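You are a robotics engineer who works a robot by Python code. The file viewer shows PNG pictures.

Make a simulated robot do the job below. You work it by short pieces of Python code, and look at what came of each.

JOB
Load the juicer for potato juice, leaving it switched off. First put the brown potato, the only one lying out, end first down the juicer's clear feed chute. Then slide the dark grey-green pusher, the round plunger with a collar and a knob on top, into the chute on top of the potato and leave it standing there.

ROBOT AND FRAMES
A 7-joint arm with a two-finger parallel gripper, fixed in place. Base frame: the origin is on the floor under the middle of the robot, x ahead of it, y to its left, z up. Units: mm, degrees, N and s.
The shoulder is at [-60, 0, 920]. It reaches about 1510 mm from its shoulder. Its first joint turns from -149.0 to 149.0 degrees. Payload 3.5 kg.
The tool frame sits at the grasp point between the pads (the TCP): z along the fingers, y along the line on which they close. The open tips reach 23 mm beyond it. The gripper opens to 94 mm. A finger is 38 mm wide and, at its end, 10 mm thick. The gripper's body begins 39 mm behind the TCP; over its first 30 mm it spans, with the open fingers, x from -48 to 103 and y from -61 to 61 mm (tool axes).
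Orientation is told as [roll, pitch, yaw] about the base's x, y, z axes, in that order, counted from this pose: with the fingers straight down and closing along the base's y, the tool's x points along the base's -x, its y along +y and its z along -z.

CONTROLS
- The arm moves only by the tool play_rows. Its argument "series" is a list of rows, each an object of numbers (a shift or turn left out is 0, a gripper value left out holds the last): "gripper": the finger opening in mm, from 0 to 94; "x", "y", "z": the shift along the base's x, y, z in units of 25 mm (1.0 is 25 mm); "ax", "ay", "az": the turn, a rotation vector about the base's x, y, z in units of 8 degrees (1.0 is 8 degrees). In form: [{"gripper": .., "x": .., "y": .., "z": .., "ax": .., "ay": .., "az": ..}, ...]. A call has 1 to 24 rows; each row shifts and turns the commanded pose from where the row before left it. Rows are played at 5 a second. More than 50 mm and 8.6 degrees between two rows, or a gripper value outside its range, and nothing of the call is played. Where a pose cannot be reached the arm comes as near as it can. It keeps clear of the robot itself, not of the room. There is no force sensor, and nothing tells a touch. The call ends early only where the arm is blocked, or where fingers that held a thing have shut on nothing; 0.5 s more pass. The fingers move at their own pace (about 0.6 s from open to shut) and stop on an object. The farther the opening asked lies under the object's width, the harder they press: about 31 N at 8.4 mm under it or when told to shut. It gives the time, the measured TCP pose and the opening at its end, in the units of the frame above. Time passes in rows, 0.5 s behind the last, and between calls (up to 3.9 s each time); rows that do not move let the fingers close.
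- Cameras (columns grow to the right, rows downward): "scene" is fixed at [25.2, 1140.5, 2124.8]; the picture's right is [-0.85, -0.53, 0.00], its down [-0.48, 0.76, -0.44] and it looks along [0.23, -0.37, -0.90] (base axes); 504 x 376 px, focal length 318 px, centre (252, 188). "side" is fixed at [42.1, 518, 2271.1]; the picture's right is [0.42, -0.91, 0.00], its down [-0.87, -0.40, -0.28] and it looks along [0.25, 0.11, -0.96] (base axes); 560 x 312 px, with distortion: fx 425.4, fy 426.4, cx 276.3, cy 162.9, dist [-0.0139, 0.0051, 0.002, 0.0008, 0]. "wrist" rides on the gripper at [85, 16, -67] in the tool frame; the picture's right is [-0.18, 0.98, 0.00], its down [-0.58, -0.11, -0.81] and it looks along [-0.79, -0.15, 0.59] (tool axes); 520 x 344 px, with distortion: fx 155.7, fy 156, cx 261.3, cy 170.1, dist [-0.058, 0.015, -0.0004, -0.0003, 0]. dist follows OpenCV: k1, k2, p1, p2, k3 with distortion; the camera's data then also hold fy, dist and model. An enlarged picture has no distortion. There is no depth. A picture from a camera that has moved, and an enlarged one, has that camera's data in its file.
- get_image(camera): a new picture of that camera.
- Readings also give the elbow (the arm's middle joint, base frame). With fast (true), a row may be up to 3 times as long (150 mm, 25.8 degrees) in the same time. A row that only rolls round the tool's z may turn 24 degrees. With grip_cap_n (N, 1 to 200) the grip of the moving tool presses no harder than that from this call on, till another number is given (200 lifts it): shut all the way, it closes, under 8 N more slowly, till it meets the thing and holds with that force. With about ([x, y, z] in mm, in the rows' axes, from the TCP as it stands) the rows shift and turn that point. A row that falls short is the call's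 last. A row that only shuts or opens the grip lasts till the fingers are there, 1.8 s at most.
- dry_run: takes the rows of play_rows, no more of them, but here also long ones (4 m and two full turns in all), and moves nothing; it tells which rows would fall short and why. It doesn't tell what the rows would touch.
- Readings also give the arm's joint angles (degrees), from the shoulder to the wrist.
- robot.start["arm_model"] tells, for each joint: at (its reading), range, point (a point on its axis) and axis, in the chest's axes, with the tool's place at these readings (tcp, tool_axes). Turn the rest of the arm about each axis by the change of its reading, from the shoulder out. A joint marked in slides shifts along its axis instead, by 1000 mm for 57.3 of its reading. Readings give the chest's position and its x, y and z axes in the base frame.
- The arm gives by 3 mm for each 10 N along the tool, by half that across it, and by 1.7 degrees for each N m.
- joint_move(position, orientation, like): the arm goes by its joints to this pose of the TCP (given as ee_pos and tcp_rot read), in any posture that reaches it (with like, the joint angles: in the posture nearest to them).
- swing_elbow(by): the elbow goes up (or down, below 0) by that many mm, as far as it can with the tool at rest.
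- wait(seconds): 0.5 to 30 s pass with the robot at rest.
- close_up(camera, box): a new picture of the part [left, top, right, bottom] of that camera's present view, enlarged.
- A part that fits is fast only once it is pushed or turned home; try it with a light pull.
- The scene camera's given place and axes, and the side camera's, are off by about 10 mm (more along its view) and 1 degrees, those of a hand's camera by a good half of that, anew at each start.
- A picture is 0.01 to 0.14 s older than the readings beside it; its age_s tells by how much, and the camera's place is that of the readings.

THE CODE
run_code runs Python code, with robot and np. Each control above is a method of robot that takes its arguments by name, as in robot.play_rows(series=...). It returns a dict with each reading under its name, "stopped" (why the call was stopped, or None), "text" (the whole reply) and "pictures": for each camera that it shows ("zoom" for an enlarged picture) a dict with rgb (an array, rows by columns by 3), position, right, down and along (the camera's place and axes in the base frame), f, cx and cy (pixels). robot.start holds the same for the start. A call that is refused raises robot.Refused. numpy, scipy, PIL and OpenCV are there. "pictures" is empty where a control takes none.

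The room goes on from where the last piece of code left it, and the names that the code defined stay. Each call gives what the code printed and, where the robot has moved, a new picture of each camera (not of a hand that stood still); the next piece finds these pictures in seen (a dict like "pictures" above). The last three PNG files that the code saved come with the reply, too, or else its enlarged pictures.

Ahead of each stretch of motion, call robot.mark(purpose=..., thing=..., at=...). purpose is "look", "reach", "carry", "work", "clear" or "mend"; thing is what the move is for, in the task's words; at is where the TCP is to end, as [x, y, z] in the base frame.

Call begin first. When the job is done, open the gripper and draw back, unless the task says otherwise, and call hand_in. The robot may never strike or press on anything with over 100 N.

Request:
begin()

```text
The code runs in /workdir/runs/start0.
clock: 0.0
ee_pos: [962.9, 167.1, 1071.8]
tcp_rot: [0.0, 0.0, 0.0]
gripper_width: 93.7
joint angles: [-9.3, 107.4, 13.8, 17.5, 0.0, -107.4, 9.3]
elbow: [866.3, 154.2, 1216.5]
chest position: [-60.8, -0.9, 919.2]
chest axes: [[1.0, 0.0, 0.0001], [0.0, 1.0, -0.0005], [-0.0001, 0.0005, 1.0]]
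at 0 s; pictures: scene, wrist, side
```

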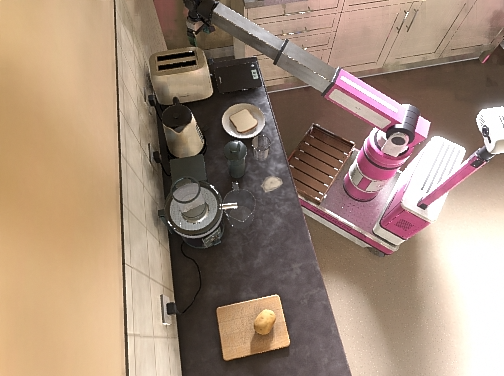

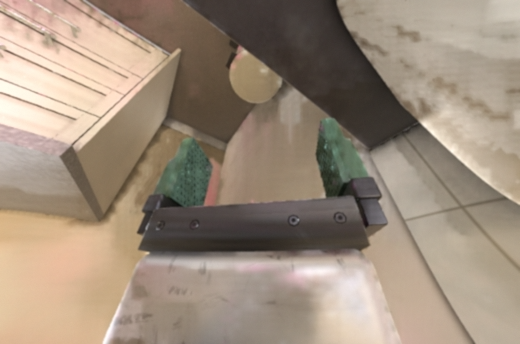

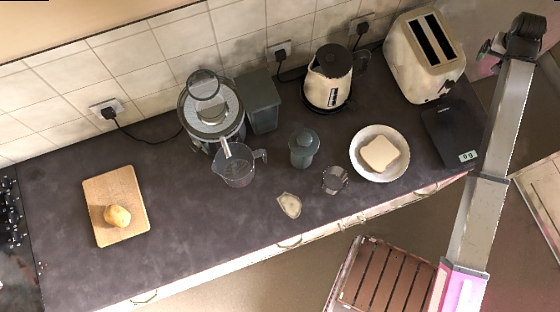

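```python
print(robot.start.keys())
print(robot.start['text'])
print(robot.start['arm_model'])
for k,v in robot.start['pictures'].items():
    print(k,{a:b for a,b in v.items() if a!='rgb'})
z1=robot.close_up(camera='side',box=[160,55,290,195])
z2=robot.close_up(camera='scene',box=[155,160,265,260])
z3=robot.close_up(camera='side',box=[275,115,355,205])
for z in (z1,z2,z3):
    print({a:(b if a!='rgb' else b.shape) for a,b in z['pictures']['zoom'].items()})
```

```text
dict_keys(['stopped', 'text', 'clock', 'ee_pos', 'tcp_rot', 'gripper_width', 'joint angles', 'elbow', 'chest position', 'chest axes', 'pictures', 'arm_model'])
clock: 0.0
ee_pos: [962.9, 167.1, 1071.8]
tcp_rot: [0.0, 0.0, 0.0]
gripper_width: 93.7
joint angles: [-9.3, 107.4, 13.8, 17.5, 0.0, -107.4, 9.3]
elbow: [866.3, 154.2, 1216.5]
chest position: [-60.8, -0.9, 919.2]
chest axes: [[1.0, 0.0, 0.0001], [0.0, 1.0, -0.0005], [-0.0001, 0.0005, 1.0]]
{'at': [-9.34, 107.38, 13.82, 17.46, 0.0, -107.38, 9.35], 'range': [[-147.0, 147.0], [38.0, 138.0], [0.0, 23.0], [0.0, 23.0], [-164.0, 164.0], [-115.0, 115.0], [-172.0, 172.0]], 'point': [[0.1, -0.4, -129.1], [0.1, -0.4, 0.9], [622.7, 101.9, 198.5], [928.5, 152.2, 295.5], [928.5, 152.2, 295.5], [1022.7, 167.6, 325.3], [1022.7, 167.7, 260.3]], 'axis': [[-0.0001, 0.0005, -1.0], [0.1623, -0.9867, -0.0005], [0.9417, 0.1548, 0.2987], [0.9417, 0.1548, 0.2987], [0.9417, 0.1548, 0.2987], [0.1623, -0.9867, -0.0004], [0.0, 0.0004, -1.0]], 'slides': [False, False, True, True, False, False, False], 'tcp': [1022.7, 167.7, 153.3], 'tool_axes': [[-1.0, 0.0001, 0.0], [0.0001, 1.0, 0.0004], [0.0, 0.0004, -1.0]]}
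scene {'position': array([  25.2, 1140.5, 2124.8]), 'right': array([-0.8474, -0.5309,  0.    ]), 'down': array([-0.4776,  0.7623, -0.4367]), 'along': array([ 0.2319, -0.3701, -0.8996]), 'f': 317.8, 'cx': 252.0, 'cy': 188.0, 'age_s': 0.124}
wrist {'position': array([ 877.8,  185.2, 1139.7]), 'right': array([ 1.850e-01,  9.827e-01, -1.000e-04]), 'down': array([ 0.5821, -0.1094,  0.8057]), 'along': array([ 0.7918, -0.1491, -0.5923]), 'f': 155.7, 'cx': 261.3, 'cy': 170.1, 'fy': 156.0, 'dist': array([-0.058 ,  0.015 , -0.0004, -0.0003,  0.    ]), 'model': 'radial', 'age_s': 0.135}
side {'position': array([  42.1,  518. , 2271.1]), 'right': array([ 0.4154, -0.9097,  0.    ]), 'down': array([-0.8743, -0.3992, -0.2762]), 'along': array([ 0.2513,  0.1147, -0.9611]), 'f': 425.4, 'cx': 276.3, 'cy': 162.9, 'fy': 426.4, 'dist': array([-0.0139,  0.0051,  0.002 ,  0.0008,  0.    ]), 'model': 'radial', 'age_s': 0.135}
{'position': array([  42.1,  518. , 2271.1]), 'right': array([ 0.4154, -0.9097,  0.    ]), 'down': array([-0.8743, -0.3992, -0.2762]), 'along': array([ 0.2513,  0.1147, -0.9611]), 'f': 946.8, 'cx': 394.5, 'cy': 240.5, 'age_s': 0.135, 'rgb': (312, 560, 3)}
{'position': array([  25.2, 1140.5, 2124.8]), 'right': array([-0.8474, -0.5309,  0.    ]), 'down': array([-0.4776,  0.7623, -0.4367]), 'along': array([ 0.2319, -0.3701, -0.8996]), 'f': 1195.1, 'cx': 409.9, 'cy': 105.3, 'age_s': 0.124, 'rgb': (376, 504, 3)}
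{'position': array([  42.1,  518. , 2271.1]), 'right': array([ 0.4154, -0.9097,  0.    ]), 'down': array([-0.8743, -0.3992, -0.2762]), 'along': array([ 0.2513,  0.1147, -0.9611]), 'f': 1476.4, 'cx': 145.6, 'cy': 166.1, 'age_s': 0.135, 'rgb': (312, 560, 3)}
at 0 s; pictures: 002_zoom.png, 003_zoom.png, 004_zoom.png
```

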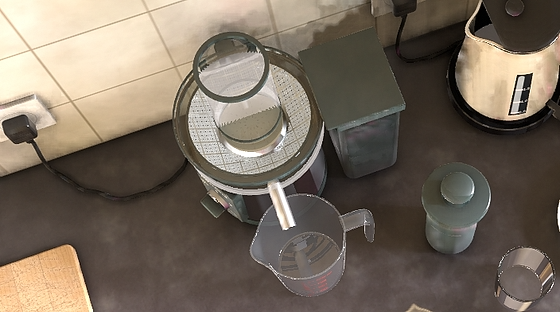

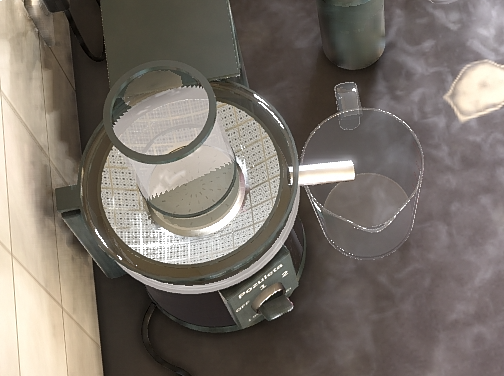

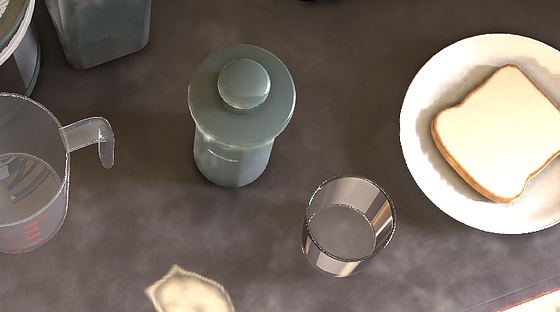

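```python
from PIL import Image, ImageDraw
import cv2
Z={}
def zoom(name,cam,cx,cy,k=6,save=True):
    W,H={'side':(560,312),'scene':(504,376),'wrist':(520,344)}[cam]
    w,h=W/k,H/k
    r=robot.close_up(camera=cam,box=[cx-w/2,cy-h/2,cx+w/2,cy+h/2])
    Z[name]=r['pictures']['zoom']
    return Z[name]
def save(names,fn,s=2):
    ims=[Image.fromarray(np.asarray(Z[n]['rgb']).astype('uint8')) for n in names]
    ims=[i.resize((i.width*s,i.height*s),Image.LANCZOS) for i in ims]
    o=Image.new('RGB',(sum(i.width for i in ims),max(i.height for i in ims)))
    x=0
    for i in ims: o.paste(i,(x,0)); x+=i.width
    o.save(fn)
zoom('cs','side',207,96); zoom('cc','scene',190,198)
zoom('ps','side',304,148); zoom('pc','scene',236,160)
zoom('ts','side',117,214); zoom('tc','scene',264,322)
save(['cs'],'a.png');save(['cc'],'b.png');save(['ps'],'c.png')
for n in Z: print(n,Z[n]['f'],Z[n]['cx'],Z[n]['cy'])
```

```text
cs 2540.1 694.9 555.5
cc 1907.1 624.0 128.0
ps 2549.2 113.8 245.1
pc 1907.1 348.0 356.0
ts 2531.1 1230.5 -147.3
tc 1907.1 180.0 -616.0
at 0 s; pictures: a.png, b.png, c.png
```

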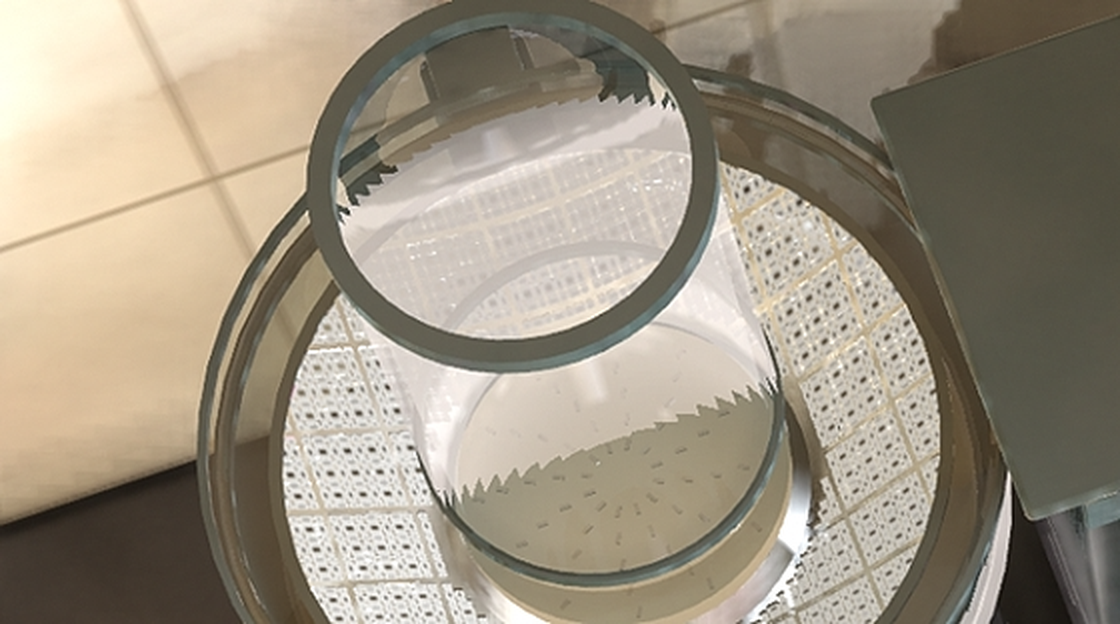

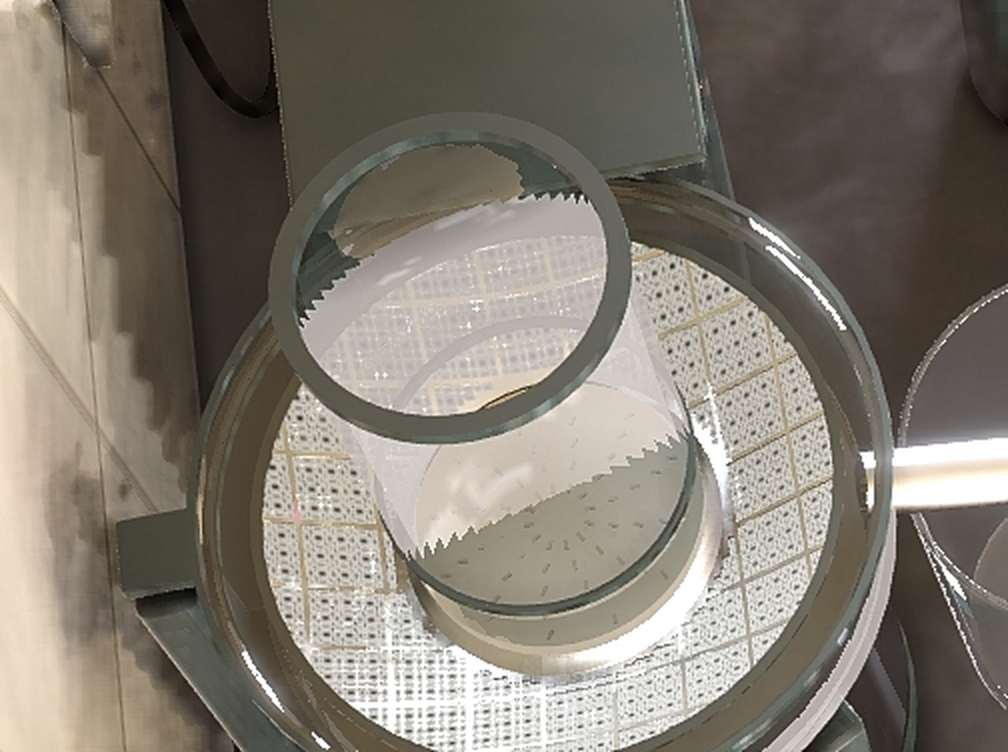

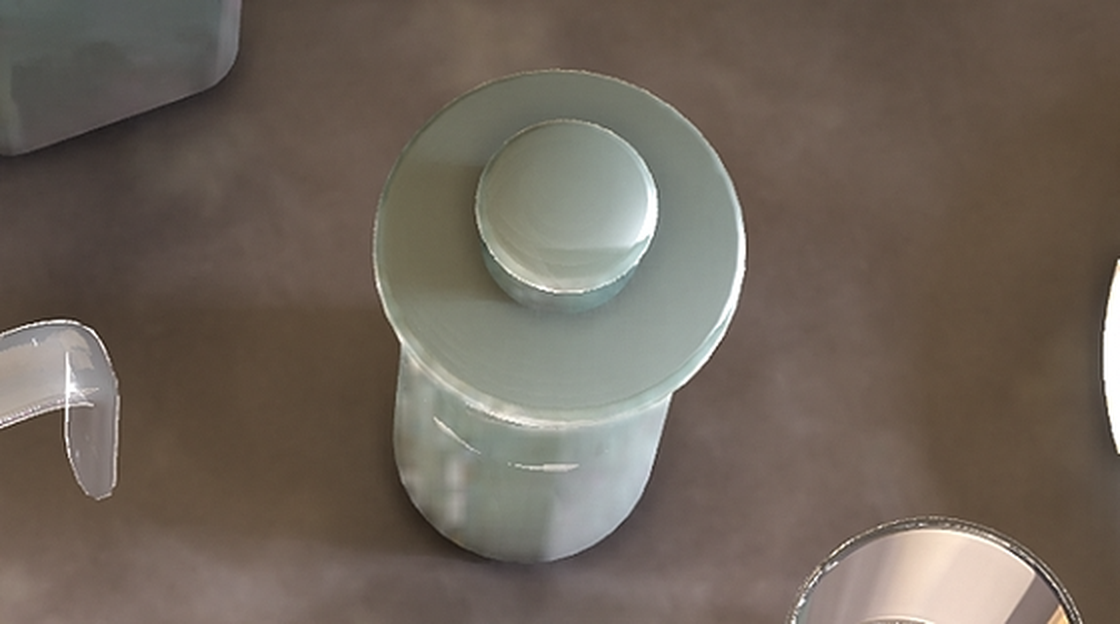

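```python
save(['pc'],'a.png');save(['ts'],'b.png');save(['tc'],'c.png')
```

```text
at 0 s; pictures: a.png, b.png, c.png
```

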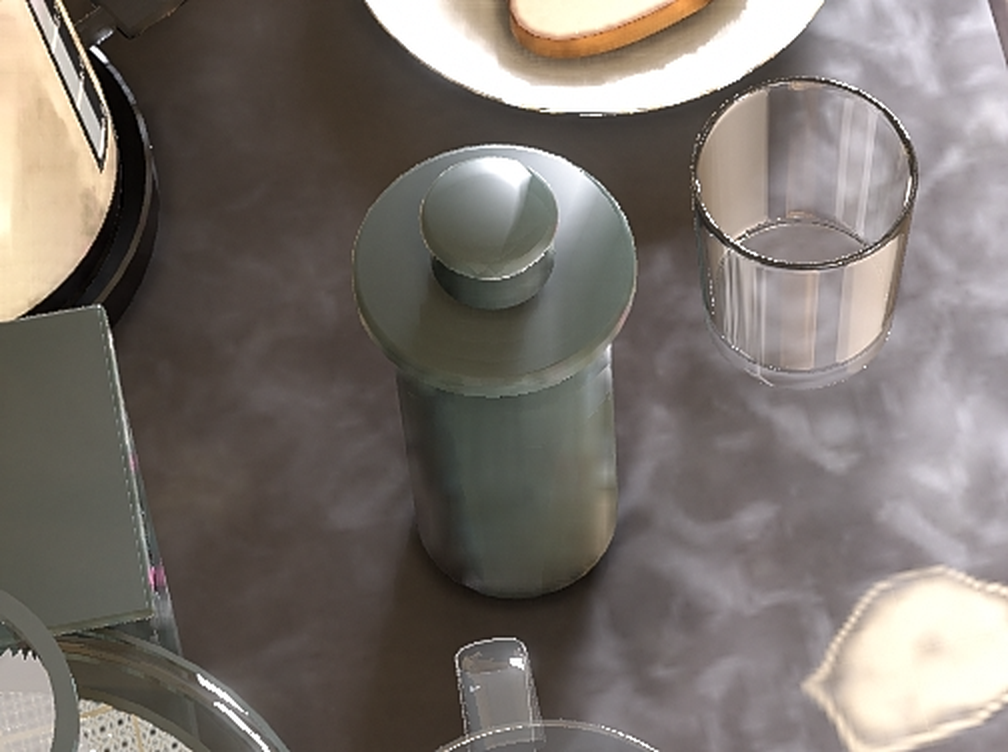

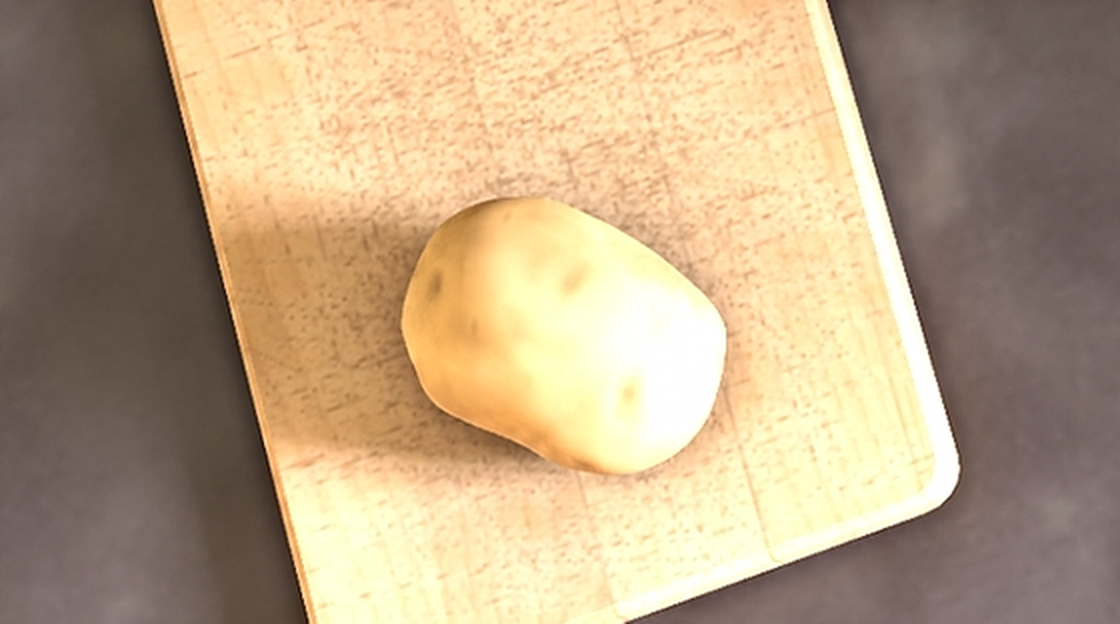

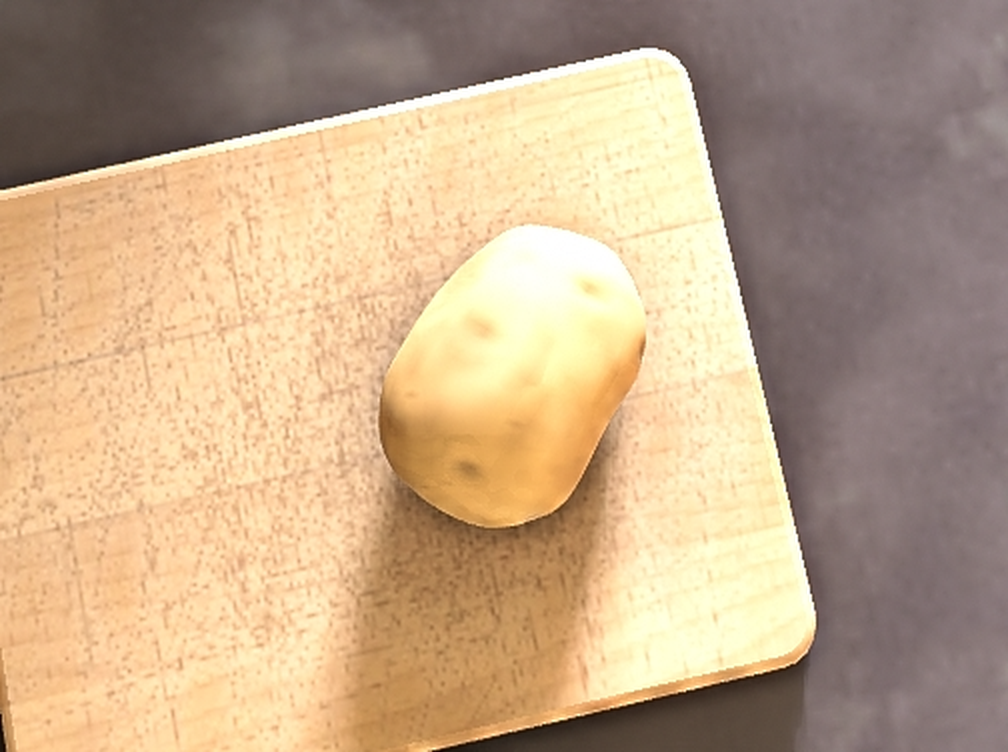

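```python
def ray(p,u,v):
    if 'dist' in p and p['dist'] is not None:
        K=np.array([[p['f'],0,p['cx']],[0,p['fy'],p['cy']],[0,0,1]])
        x,y=cv2.undistortPoints(np.array([[[u,v]]],float),K,np.array(p['dist']))[0,0]
    else:
        x=(u-p['cx'])/p['f'];y=(v-p['cy'])/p['f']
    d=x*p['right']+y*p['down']+p['along']
    return np.array(p['position'],float),d/np.linalg.norm(d)
def tri(*rs):
    A=np.zeros((3,3));b=np.zeros(3)
    for o,d in rs:
        M=np.eye(3)-np.outer(d,d);A+=M;b+=M@o
    X=np.linalg.solve(A,b)
    return X,[round(float(np.linalg.norm(np.cross(X-o,d))),1) for o,d in rs]
def r2(n,u,v): return ray(Z[n],u/2,v/2)
np.set_printoptions(precision=1,suppress=True)
M={'chute':(('cs',513,180),('cc',450,273)),
'disc':(('cs',622,484),('cc',560,523)),
'knob':(('ps',566,204),('pc',489,217)),
'collar':(('ps',560,243),('pc',495,263)),
'eye1':(('ts',433,286),('tc',467,468)),
'eye2':(('ts',573,280),('tc',481,325)),
'eye3':(('ts',629,392),('tc',589,287)),
'pot':(('ts',564,335),('tc',513,377)),
'bcorner':(('ts',950,497),('tc',678,56)),
'bin':(('cs',1027,520),('cc',703,160))}
for k,(a,b) in M.items(): print(k,*tri(r2(*a),r2(*b)))
zoom('gs','side',510,45,4);zoom('gc','scene',205,35,5)
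save(['gs'],'a.png');save(['gc'],'b.png')
S0=robot.start['pictures']
Z['S']=S0['side'];Z['C']=S0['scene'];Z['W']=S0['wrist']
save(['S'],'c.png',3)
```

```text
chute [ 414.4  897.5 1267.8] [2.1, 2.1]
disc [ 413.6  897.6 1102.3] [2.1, 2.1]
knob [ 438.7  611.4 1112.6] [5.0, 5.0]
collar [ 438.2  611.  1085.5] [4.9, 4.9]
eye1 [  20.9 1092.2  955.6] [0.8, 0.8]
eye2 [  37.2 1058.5  958.3] [1.1, 1.1]
eye3 [  17.  1033.   951.6] [1.8, 1.8]
pot [  22.9 1063.7  932.8] [1.6, 1.6]
bcorner [ 27.2 957.9 906.5] [2.1, 2.1]
bin [ 433.   792.9 1139.5] [2.8, 2.8]
Traceback (most recent call last):
  File "code4", line 29, in <module>
    zoom('gs','side',510,45,4);zoom('gc','scene',205,35,5)
    ~~~~^^^^^^^^^^^^^^^^^^^^^^
  File "code2", line 8, in zoom
    r=robot.close_up(camera=cam,box=[cx-w/2,cy-h/2,cx+w/2,cy+h/2])
Refused: 580.0 is not a number from 0 to 560
at 0 s; pictures: none, as the robot has not moved
```

```python
def zoom(name,cam,cx,cy,k=6):
    W,H={'side':(560,312),'scene':(504,376),'wrist':(520,344)}[cam]
    w,h=W/k,H/k
    cx=min(max(cx,w/2+.01),W-w/2-.01);cy=min(max(cy,h/2+.01),H-h/2-.01)
    r=robot.close_up(camera=cam,box=[float(cx-w/2),float(cy-h/2),float(cx+w/2),float(cy+h/2)])
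    Z[name]=r['pictures']['zoom']
    return Z[name]
zoom('gs','side',510,45,4);zoom('gc','scene',205,35,5)
save(['gs'],'a.png');save(['gc'],'b.png')
S0=robot.start['pictures']
Z['S']=S0['side'];Z['C']=S0['scene'];Z['W']=S0['wrist']
save(['C'],'c.png',3)
```

```text
at 0 s; pictures: a.png, b.png, c.png
```

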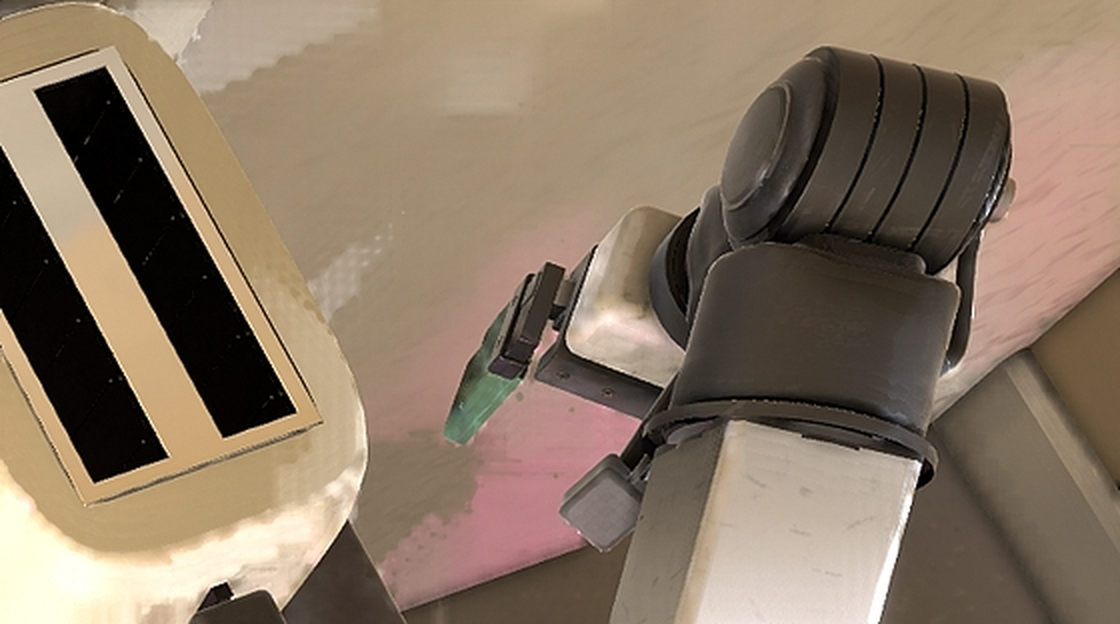

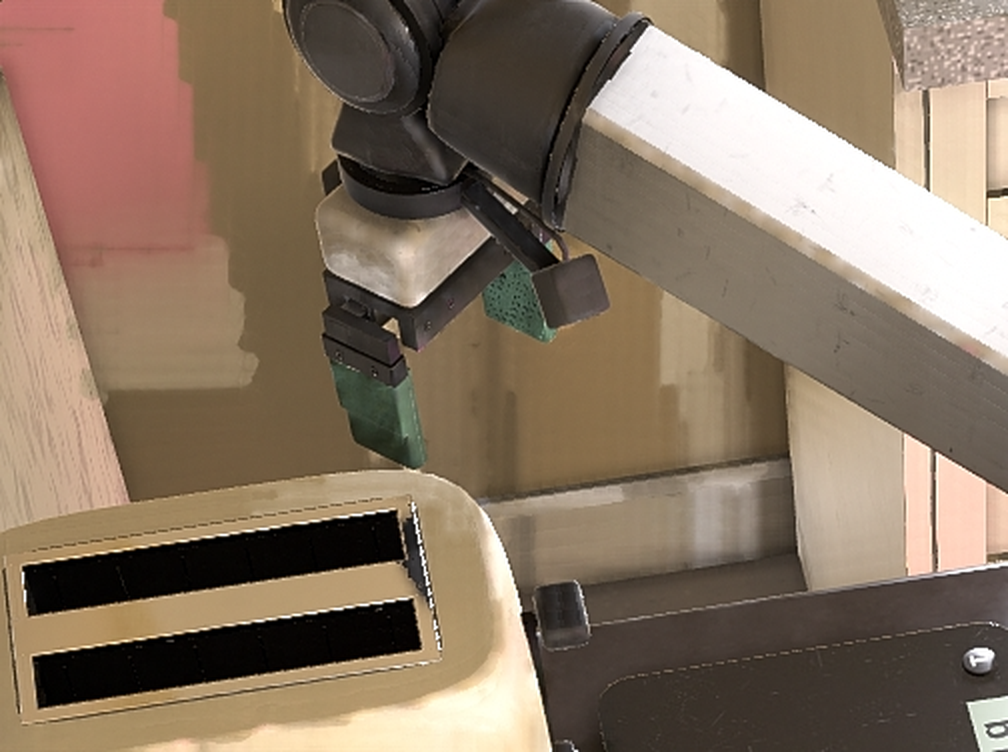

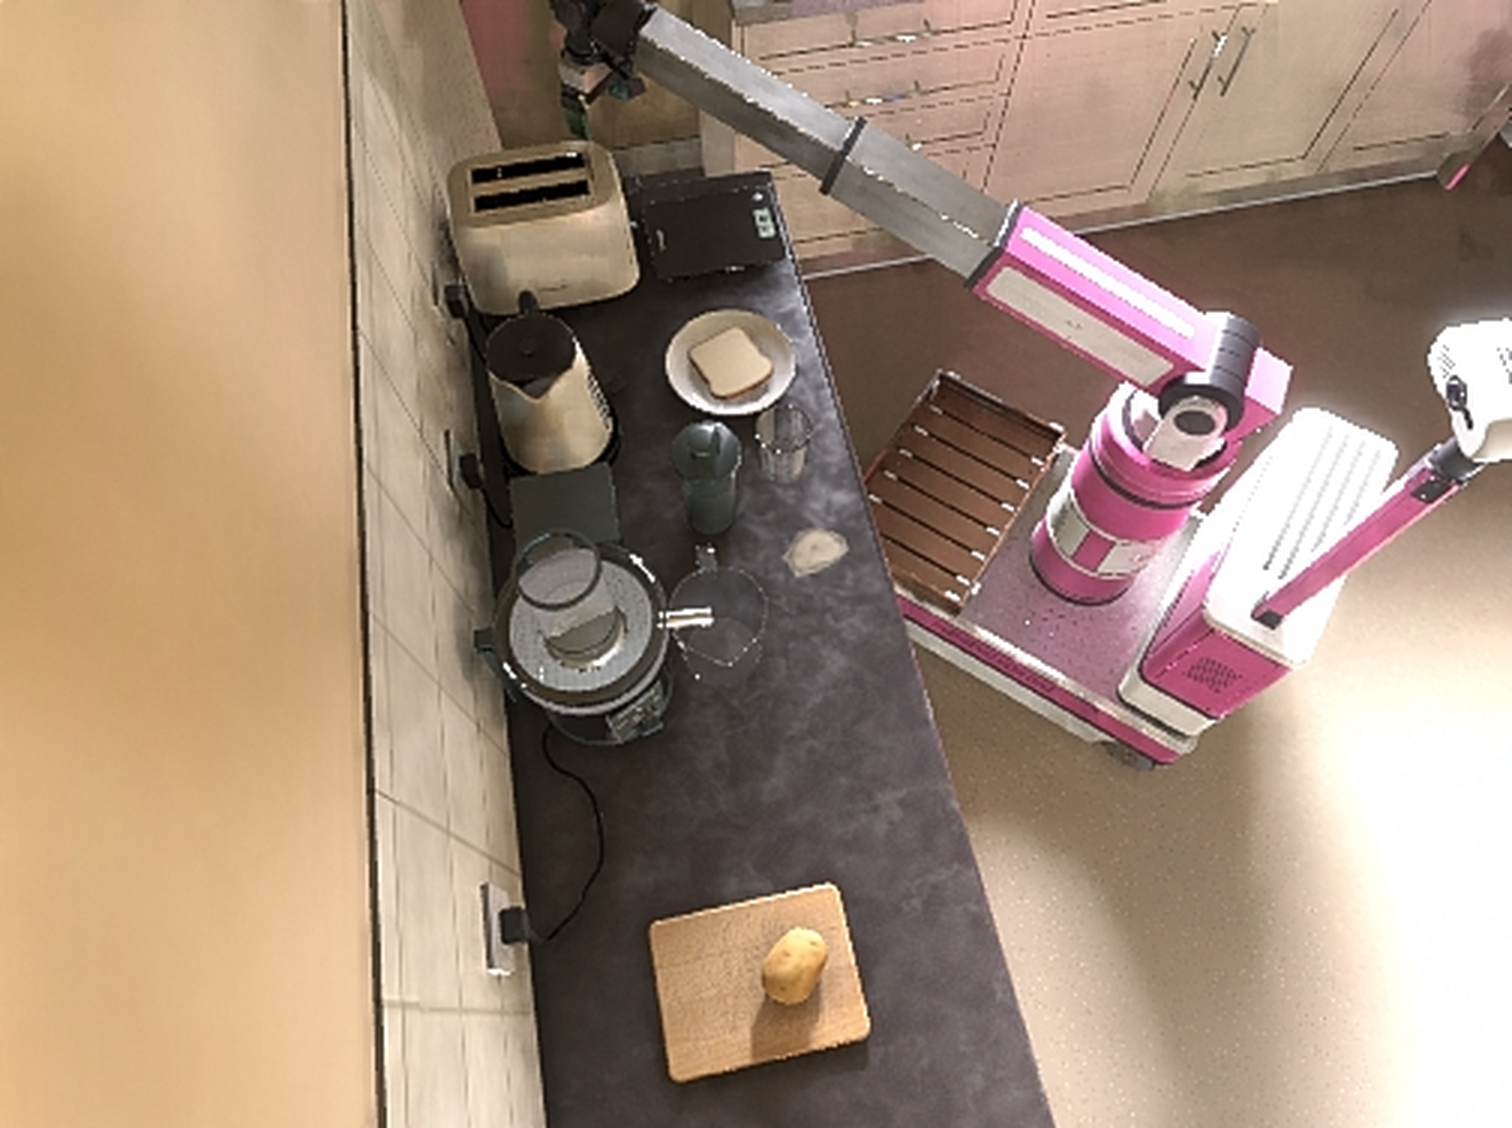

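```python
from scipy.spatial.transform import Rotation as Rot
from scipy.optimize import least_squares
R0=np.diag([-1.,1,-1])
def Rt(rpy): return Rot.from_euler('xyz',rpy,degrees=True).as_matrix()@R0
def proj(p,X):
    X=np.atleast_2d(X)-p['position']
    c=np.stack([X@p['right'],X@p['down'],X@p['along']],1)
    if 'dist' in p and p['dist'] is not None:
        K=np.array([[p['f'],0,p['cx']],[0,p['fy'],p['cy']],[0,0,1]])
        return cv2.projectPoints(c,np.zeros(3),np.zeros(3),K,np.array(p['dist']))[0][:,0]
    return np.stack([p['cx']+p['f']*c[:,0]/c[:,2],p['cy']+p['f']*c[:,1]/c[:,2]],1)
def draw(n,fn,pts=[],lines=[],s=2,cam=None):
    p=Z[n]; im=Image.fromarray(np.asarray(p['rgb']).astype('uint8'));im=im.resize((im.width*s,im.height*s),Image.LANCZOS)
    if cam is not None: p=cam
    d=ImageDraw.Draw(im)
    for X in pts:
        u,v=proj(p,X)[0]*s; d.ellipse([u-2,v-2,u+2,v+2],fill='red')
    for L in lines:
        d.line([tuple(a) for a in proj(p,np.array(L))*s],fill='cyan')
    im.save(fn)
P0=np.array(robot.start['ee_pos']);
pts=[P0+R0@np.array([x,y,23]) for x in(-19,19) for y in(-57,-47,47,57)]+[P0+R0@np.array([85,16,-67]),P0+R0@np.array([0,0,-172])]
draw('gs','a.png',pts);draw('gc','b.png',pts)
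def onz(r,z): o,d=r; return o+d*(z-o[2])/d[2]
print('wall',[onz(ray(Z['C'],u/3,v/3),893) for u,v in[(548,1120),(512,760)]])
print('wall',[onz(ray(Z['S'],u,v),893) for u,v in[(15,165),(175,109)]])
print('edge',[onz(ray(Z['C'],u/3,v/3),893) for u,v in[(1055,1120),(775,175)]])
print('glass',tri(r2('pc',805,172),ray(z3['pictures']['zoom'],350,218)))
print('pot side',[onz(r2('ts',u,v),933) for u,v in[(402,320),(430,245),(500,198),(560,202),(670,265),(726,335),(705,425),(625,474),(520,445),(435,402)]])
print('pot scene',[onz(r2('tc',u,v),933) for u,v in[(525,224),(600,242),(646,325),(610,420),(565,502),(495,527),(420,497),(380,420),(392,360),(445,283)]])
print('chute',[onz(r2('cs',u,v),1268) for u,v in[(307,190),(333,190),(692,170),(716,170)]])
print('collar',[onz(r2('ps',u,v),1085) for u,v in[(374,245),(746,245)]],'knob',[onz(r2('ps',u,v),1112) for u,v in[(475,205),(658,205)]])
print('base',[onz(r2('ps',u,v),895) for u,v in[(393,435),(660,440),(527,563)]])
```

```text
wall [array([ 172.7, 1343.6,  893. ]), array([ 461.7, 1044. ,  893. ])]
wall [array([  29.1, 1485. ,  893. ]), array([ 433.5, 1087.1,  893. ])]
edge [array([-308.2, 1042.3,  893. ]), array([725.1, -40.6, 893. ])]
glass (array([ 396.9,  484.8, 1011.9]), [5.7, 5.7])
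pot side [array([  10.1, 1104.9,  933. ]), array([  30.5, 1108.5,  933. ]), array([  49.3, 1098. ,  933. ]), array([  55. , 1082.9,  933. ]), array([  52.5, 1047.5,  933. ]), array([  42.4, 1024.6,  933. ]), array([  19.3, 1017.6,  933. ]), array([  -0.7, 1030.3,  933. ]), array([  -5.6, 1059.4,  933. ]), array([  -5.1, 1085.7,  933. ])]
pot scene [array([  39.6, 1026.4,  933. ]), array([  18.5, 1019. ,  933. ]), array([  -4.2, 1031.3,  933. ]), array([  -8.2, 1058.7,  933. ]), array([  -8.2, 1084. ,  933. ]), array([   5.3, 1100.1,  933. ]), array([  27.4, 1104.8,  933. ]), array([  47.7, 1093.7,  933. ]), array([  53.2, 1078.4,  933. ]), array([  51.1, 1052.6,  933. ])]
chute [array([ 395.8,  937.5, 1268. ]), array([ 398.2,  932.3, 1268. ]), array([ 434.8,  863.7, 1268. ]), array([ 436.9,  859. , 1268. ])]
collar [array([ 424.1,  652.9, 1085. ]), array([ 462.1,  569.8, 1085. ])] knob [array([ 434.8,  631.9, 1112. ]), array([ 453.1,  591.8, 1112. ])]
base [array([436. , 646.6, 895. ]), array([465.9, 577.6, 895. ]), array([417.4, 597.3, 895. ])]
at 0 s; pictures: a.png, b.png
```

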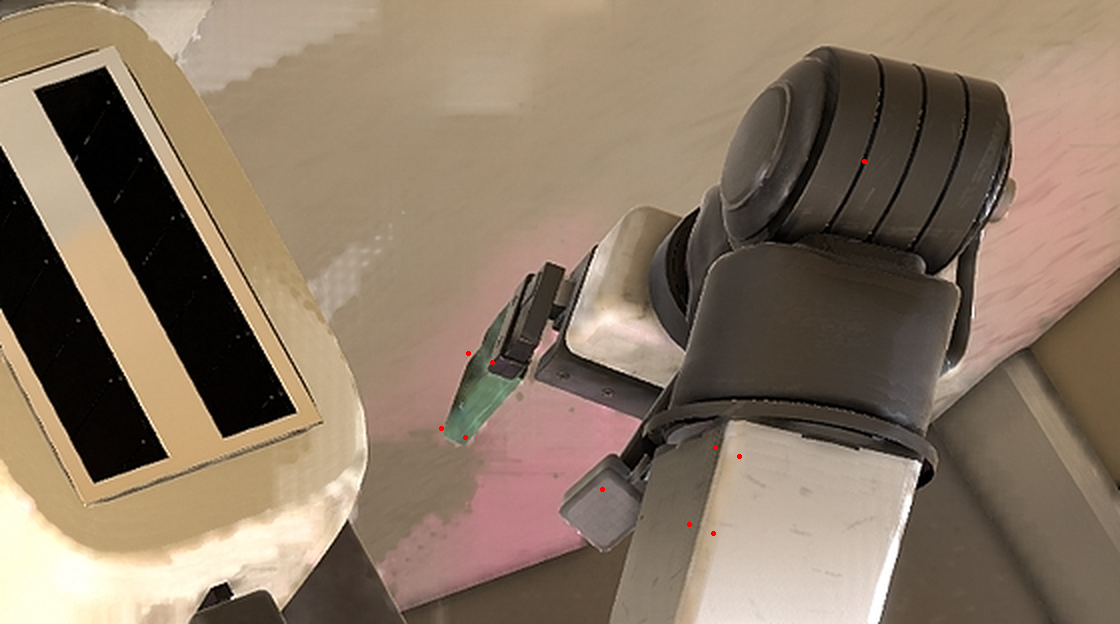

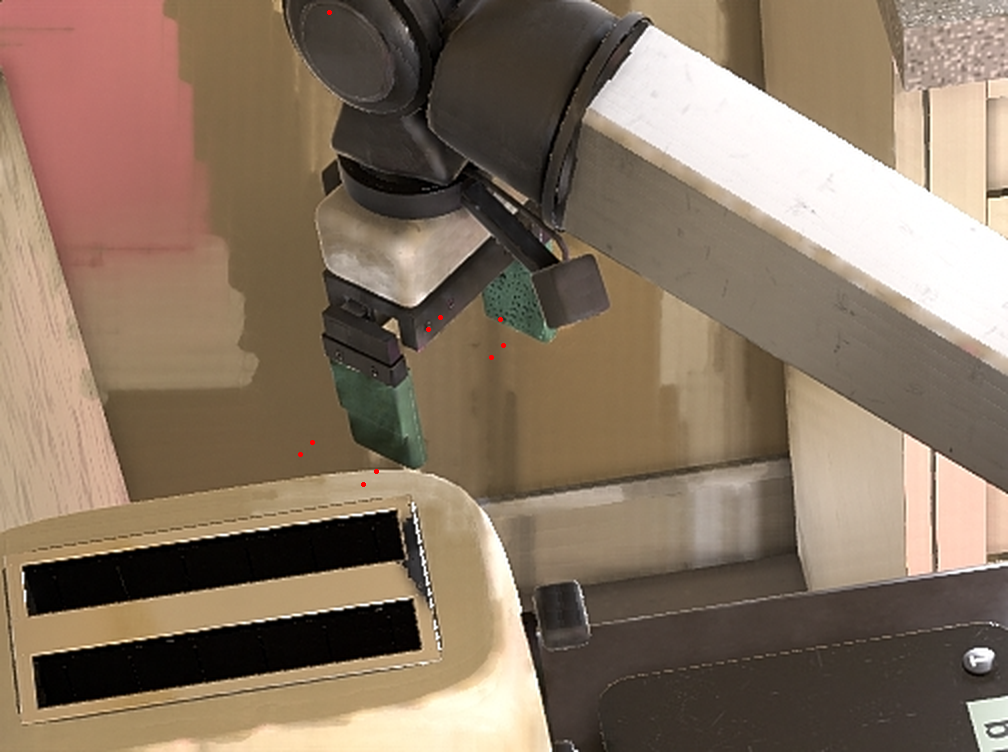

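```python
zoom('js','side',222,125,2.6);zoom('jc','scene',205,205,3.6)
zoom('ks','side',420,90,1.8)
save(['js'],'a.png');save(['jc'],'b.png');save(['ks'],'c.png')
zoom('kc','scene',210,85,3.5)
```

```text
at 0 s; pictures: a.png, b.png, c.png
```

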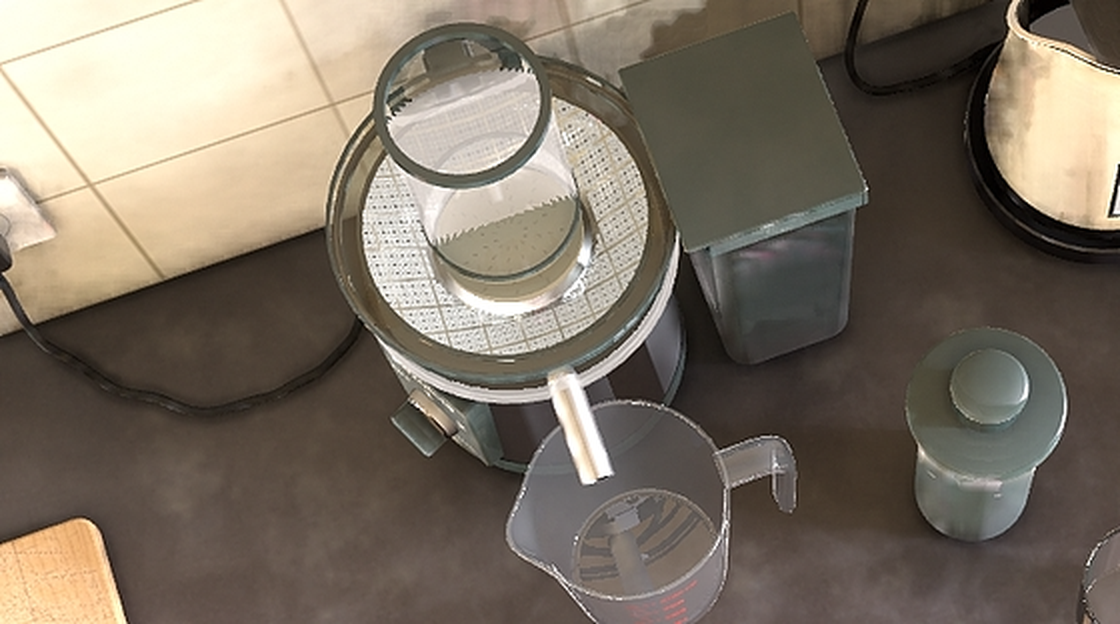

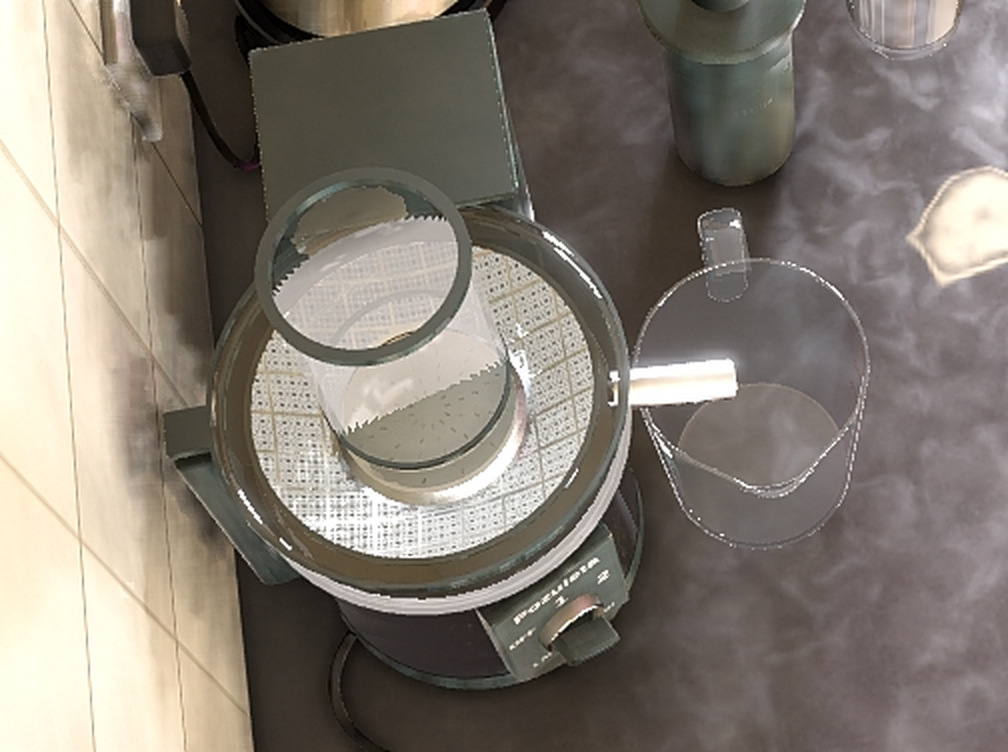

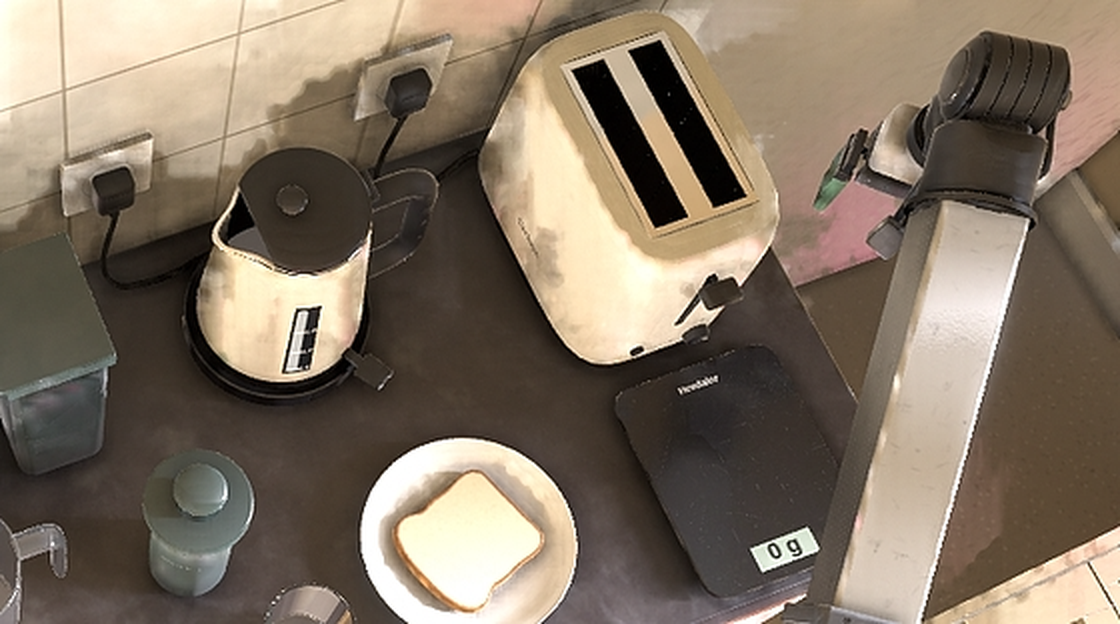

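```python
zoom('bs','side',112,175,2);zoom('bc','scene',228,322,3.4)
save(['kc'],'a.png');save(['bs'],'b.png');save(['bc'],'c.png')
```

```text
at 0 s; pictures: a.png, b.png, c.png
```

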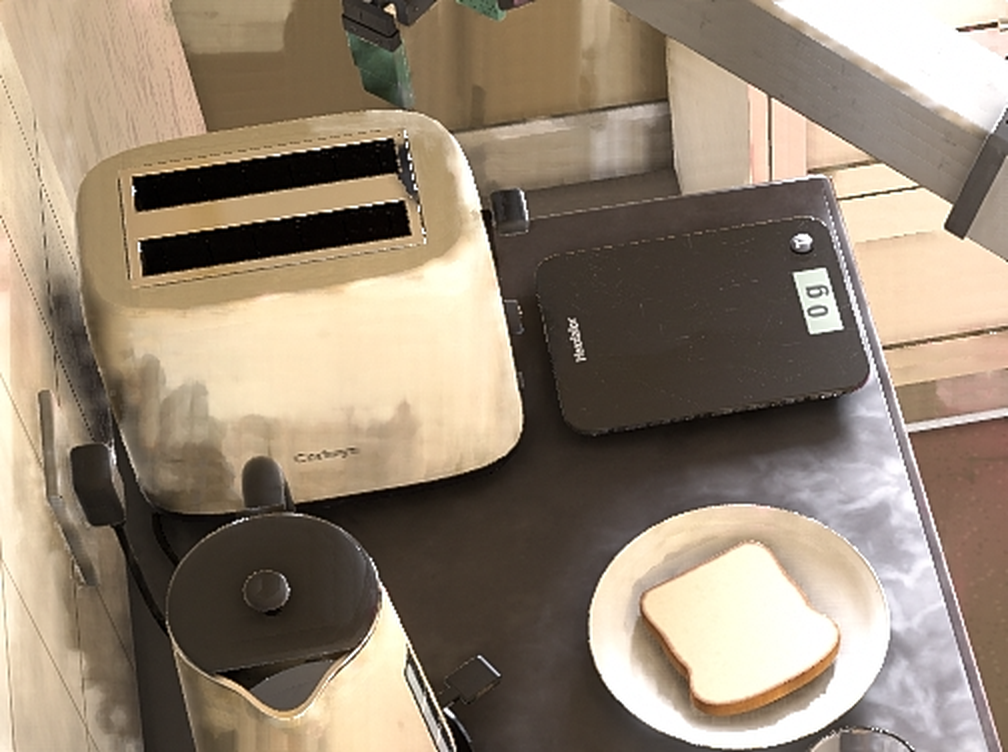

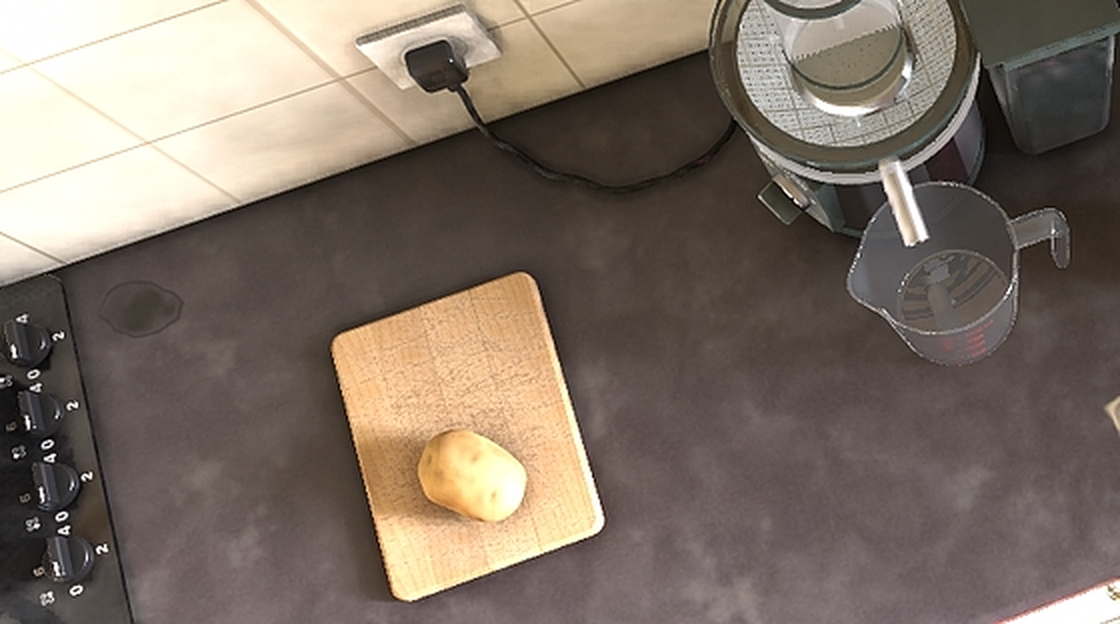

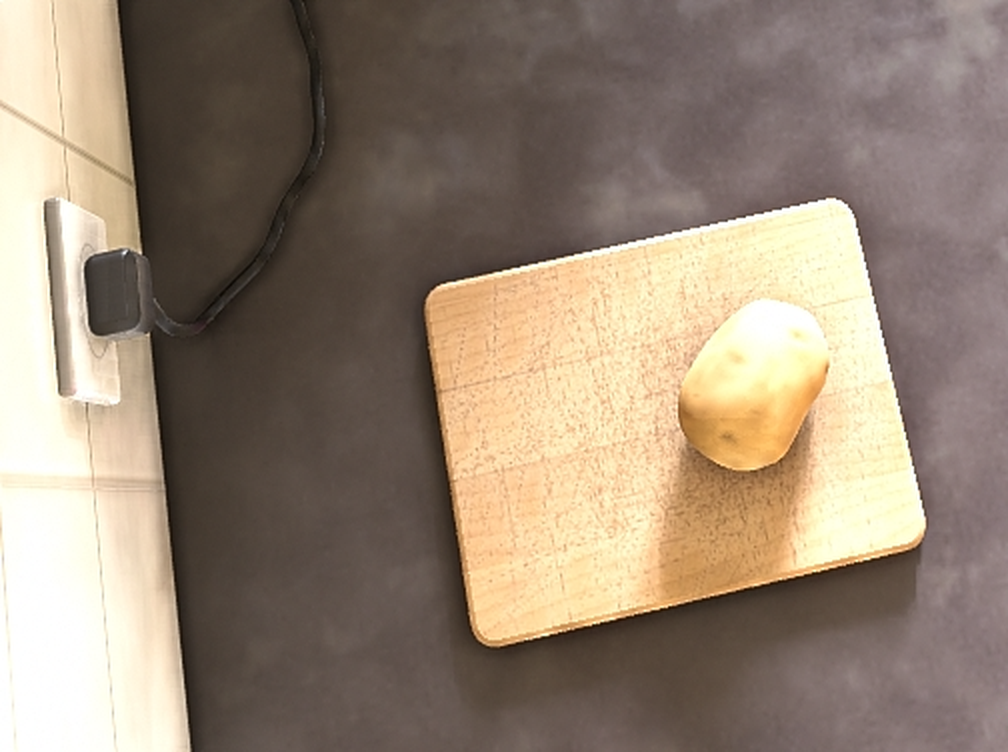

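```python
OBS={k:list(v) for k,v in M.items()}
del OBS['pot']
OBS.update({
'bin2':[('js',868,190),('jc',487,10)],
'bin3':[('js',795,11),('jc',250,50)],
'kettle':[('ks',292,199),('kc',266,589)],
't1':[('gs',34,91),('gc',37,708)],
't2':[('gs',107,67),('gc',22,566)],
't3':[('gs',297,414),('gc',398,510)],
't4':[('gs',93,484),('gc',421,649)],
'b2':[('bs',532,275),('bc',429,291)],
'b3':[('bs',334,338),('bc',481,640)],
'b4':[('bs',397,598),('bc',922,540)],
'sc1':[('ks',751,547),('kc',811,335)],
'sc2':[('ks',807,528),('kc',793,273)],
'sc3':[('ks',762,572),('kc',844,330)],
})
OBS['t1']=[('ks',571,70),('kc',143,276)]
SAMEZ=[['t1','t2','t3','t4'],['bcorner','b2','b3','b4'],['bin','bin2','bin3']]
SAMEXY=[['chute','disc'],['knob','collar']]
POSE={'gs':(P0,R0),'gc':(P0,R0)}
# tool points: prior, sigma, observations
TP={'tipPo':([18,55,22],1.5,[('gs',444,438),('gc',416,468)]),
    'tipPi':([18,47,22],1.5,[('gs',463,446),('gc',426,461)]),
    'tipMi':([18,-47,22],1.5,[('gc',548,343)]),
    'railP':([30,52,-39],15,[('gs',535,378),('gc',415,351)]),
    'scrP':([30,42,-48],15,[('gs',565,376),('gc',427,325)]),
    'scrP2':([30,25,-48],15,[('gs',608,392),('gc',451,304)])}
def camkind(p):
    if np.linalg.norm(p['position']-S0['side']['position'])<1: return 0
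    if np.linalg.norm(p['position']-S0['scene']['position'])<1: return 1
    return 2
CAL=np.zeros((3,6))
def fix(n,cal=None):
    cal=CAL if cal is None else cal
    p=Z[n];k=camkind(p);c=cal[k];q=dict(p)
    dR=Rot.from_rotvec(np.radians(c[3:])).as_matrix();dt=c[:3]
    if k==2:
        R=POSE[n][1];dR=R@dR@R.T;dt=R@dt
    q['position']=p['position']+dt
    for a in('right','down','along'): q[a]=dR@p[a]
    return q
def r2(n,u,v): return ray(fix(n),u/2,v/2)
WP={};TPV={}
def BA(verbose=True):
    global CAL
    wk=list(OBS);tk=list(TP)
    x0=np.concatenate([CAL.ravel()]+[tri(*[r2(*o) for o in OBS[k]])[0] for k in wk]+[np.array(TP[k][0],float) for k in tk])
    names=set(o[0] for k in wk for o in OBS[k])|set(o[0] for k in tk for o in TP[k][2])
    def f(x,show=False):
        cal=x[:18].reshape(3,6);W=dict(zip(wk,x[18:18+3*len(wk)].reshape(-1,3)));T=dict(zip(tk,x[18+3*len(wk):].reshape(-1,3)))
        C={n:fix(n,cal) for n in names}
        r=[(cal/np.array([[7,7,12,.6,.6,.6]]*2+[[4,4,4,.4,.4,.4]])).ravel()]
        for k in wk:
            for n,u,v in OBS[k]:
                e=proj(C[n],W[k])[0]*2-[u,v];r.append(e/2)
                if show and np.abs(e).max()>2.5: print(k,n,e)
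        for k in tk:
            r.append((T[k]-TP[k][0])/TP[k][1])
            for n,u,v in TP[k][2]:
                e=proj(C[n],POSE[n][0]+POSE[n][1]@T[k])[0]*2-[u,v];r.append(e/3)
                if show and np.abs(e).max()>2.5: print(k,n,e)
        for g in SAMEZ: z=np.array([W[k][2] for k in g]);r.append((z-z.mean())/.7)
        for a,b in SAMEXY: r.append((W[a]-W[b])[:2]/.5)
        if show: WP.update(W);TPV.update(T)
        return np.concatenate(r)
    s=least_squares(f,x0);CAL=s.x[:18].reshape(3,6);f(s.x,True)
    sd=np.sqrt(np.diag(np.linalg.inv(s.jac.T@s.jac)))
    print('cost',s.cost);print(np.round(CAL,2).tolist())
    if verbose:
        for i,k in enumerate(wk): print(k,WP[k],sd[18+3*i:21+3*i])
        for k in tk: print(k,TPV[k])
BA()
def circ(c,r,n=48): a=np.linspace(0,2*np.pi,n+1);return np.array(c)+r*np.stack([np.cos(a),np.sin(a),0*a],1)
c=WP['chute']
L=[circ(c,39),circ(c,44.5),circ(c-[0,0,105],100)]
draw('jc','a.png',lines=L,cam=fix('jc'));draw('js','b.png',lines=L,cam=fix('js'))
```

```text
cost 9.00857674306227
[[-2.89, 5.02, 1.05, -0.04, -0.25, -0.16], [3.75, -1.99, -2.92, 0.15, -0.08, 0.96], [0.0, 0.0, -0.0, -0.0, 0.0, -0.0]]
chute [ 421.6  904.  1263.5] [4.  3.4 5.4]
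disc [ 421.6  904.  1096.5] [4.1 3.5 5.4]
knob [ 450.2  616.1 1102.9] [3.2 2.9 4.6]
collar [ 450.1  615.8 1075.3] [3.2 2.9 4.6]
eye1 [  26.2 1093.5  962.9] [5.6 5.5 7.4]
eye2 [  42.6 1060.4  964.8] [5.4 5.4 7.2]
eye3 [  22.8 1034.8  958.5] [5.4 5.4 7.3]
bcorner [ 33.5 960.4 913.4] [5.2 5.2 7.2]
bin [ 442.1  799.  1132.8] [3.7 3.2 4.9]
bin2 [ 518.   721.8 1132.9] [3.6 2.9 4.9]
bin3 [ 603.3  805.8 1133. ] [3.9 2.9 4.9]
kettle [ 700.7  644.1 1147.6] [3.8 2.6 5. ]
t1 [ 951.4  471.8 1099.8] [2.9 2.1 2.8]
t2 [1013.9  409.2 1099.6] [2.7 1.8 2.8]
t3 [ 893.9  290.6 1099.7] [2.3 1.7 2.8]
t4 [ 832.   353.7 1099.8] [2.3 1.7 2.8]
b2 [ 195.3 1117.5  913.5] [5.5 5.2 7.2]
b3 [  79.6 1235.6  913.7] [6.1 6.1 7.2]
b4 [ -80.6 1078.9  913.7] [6.  6.  7.3]
sc1 [670.6 141.7 925.6] [3.3 3.7 5.6]
sc2 [711.4 100.6 927.9] [3.4 3.8 5.6]
sc3 [652.5 125.2 925.9] [3.2 3.8 5.6]
tipPo [17.8 55.3 21.9]
tipPi [17.9 47.4 22.4]
tipMi [ 18.5 -47.8  21.7]
railP [ 22.2  45.8 -38.3]
scrP [ 24.6  38.  -48.1]
scrP2 [ 25.   20.9 -48.3]
at 0 s; pictures: a.png, b.png
```

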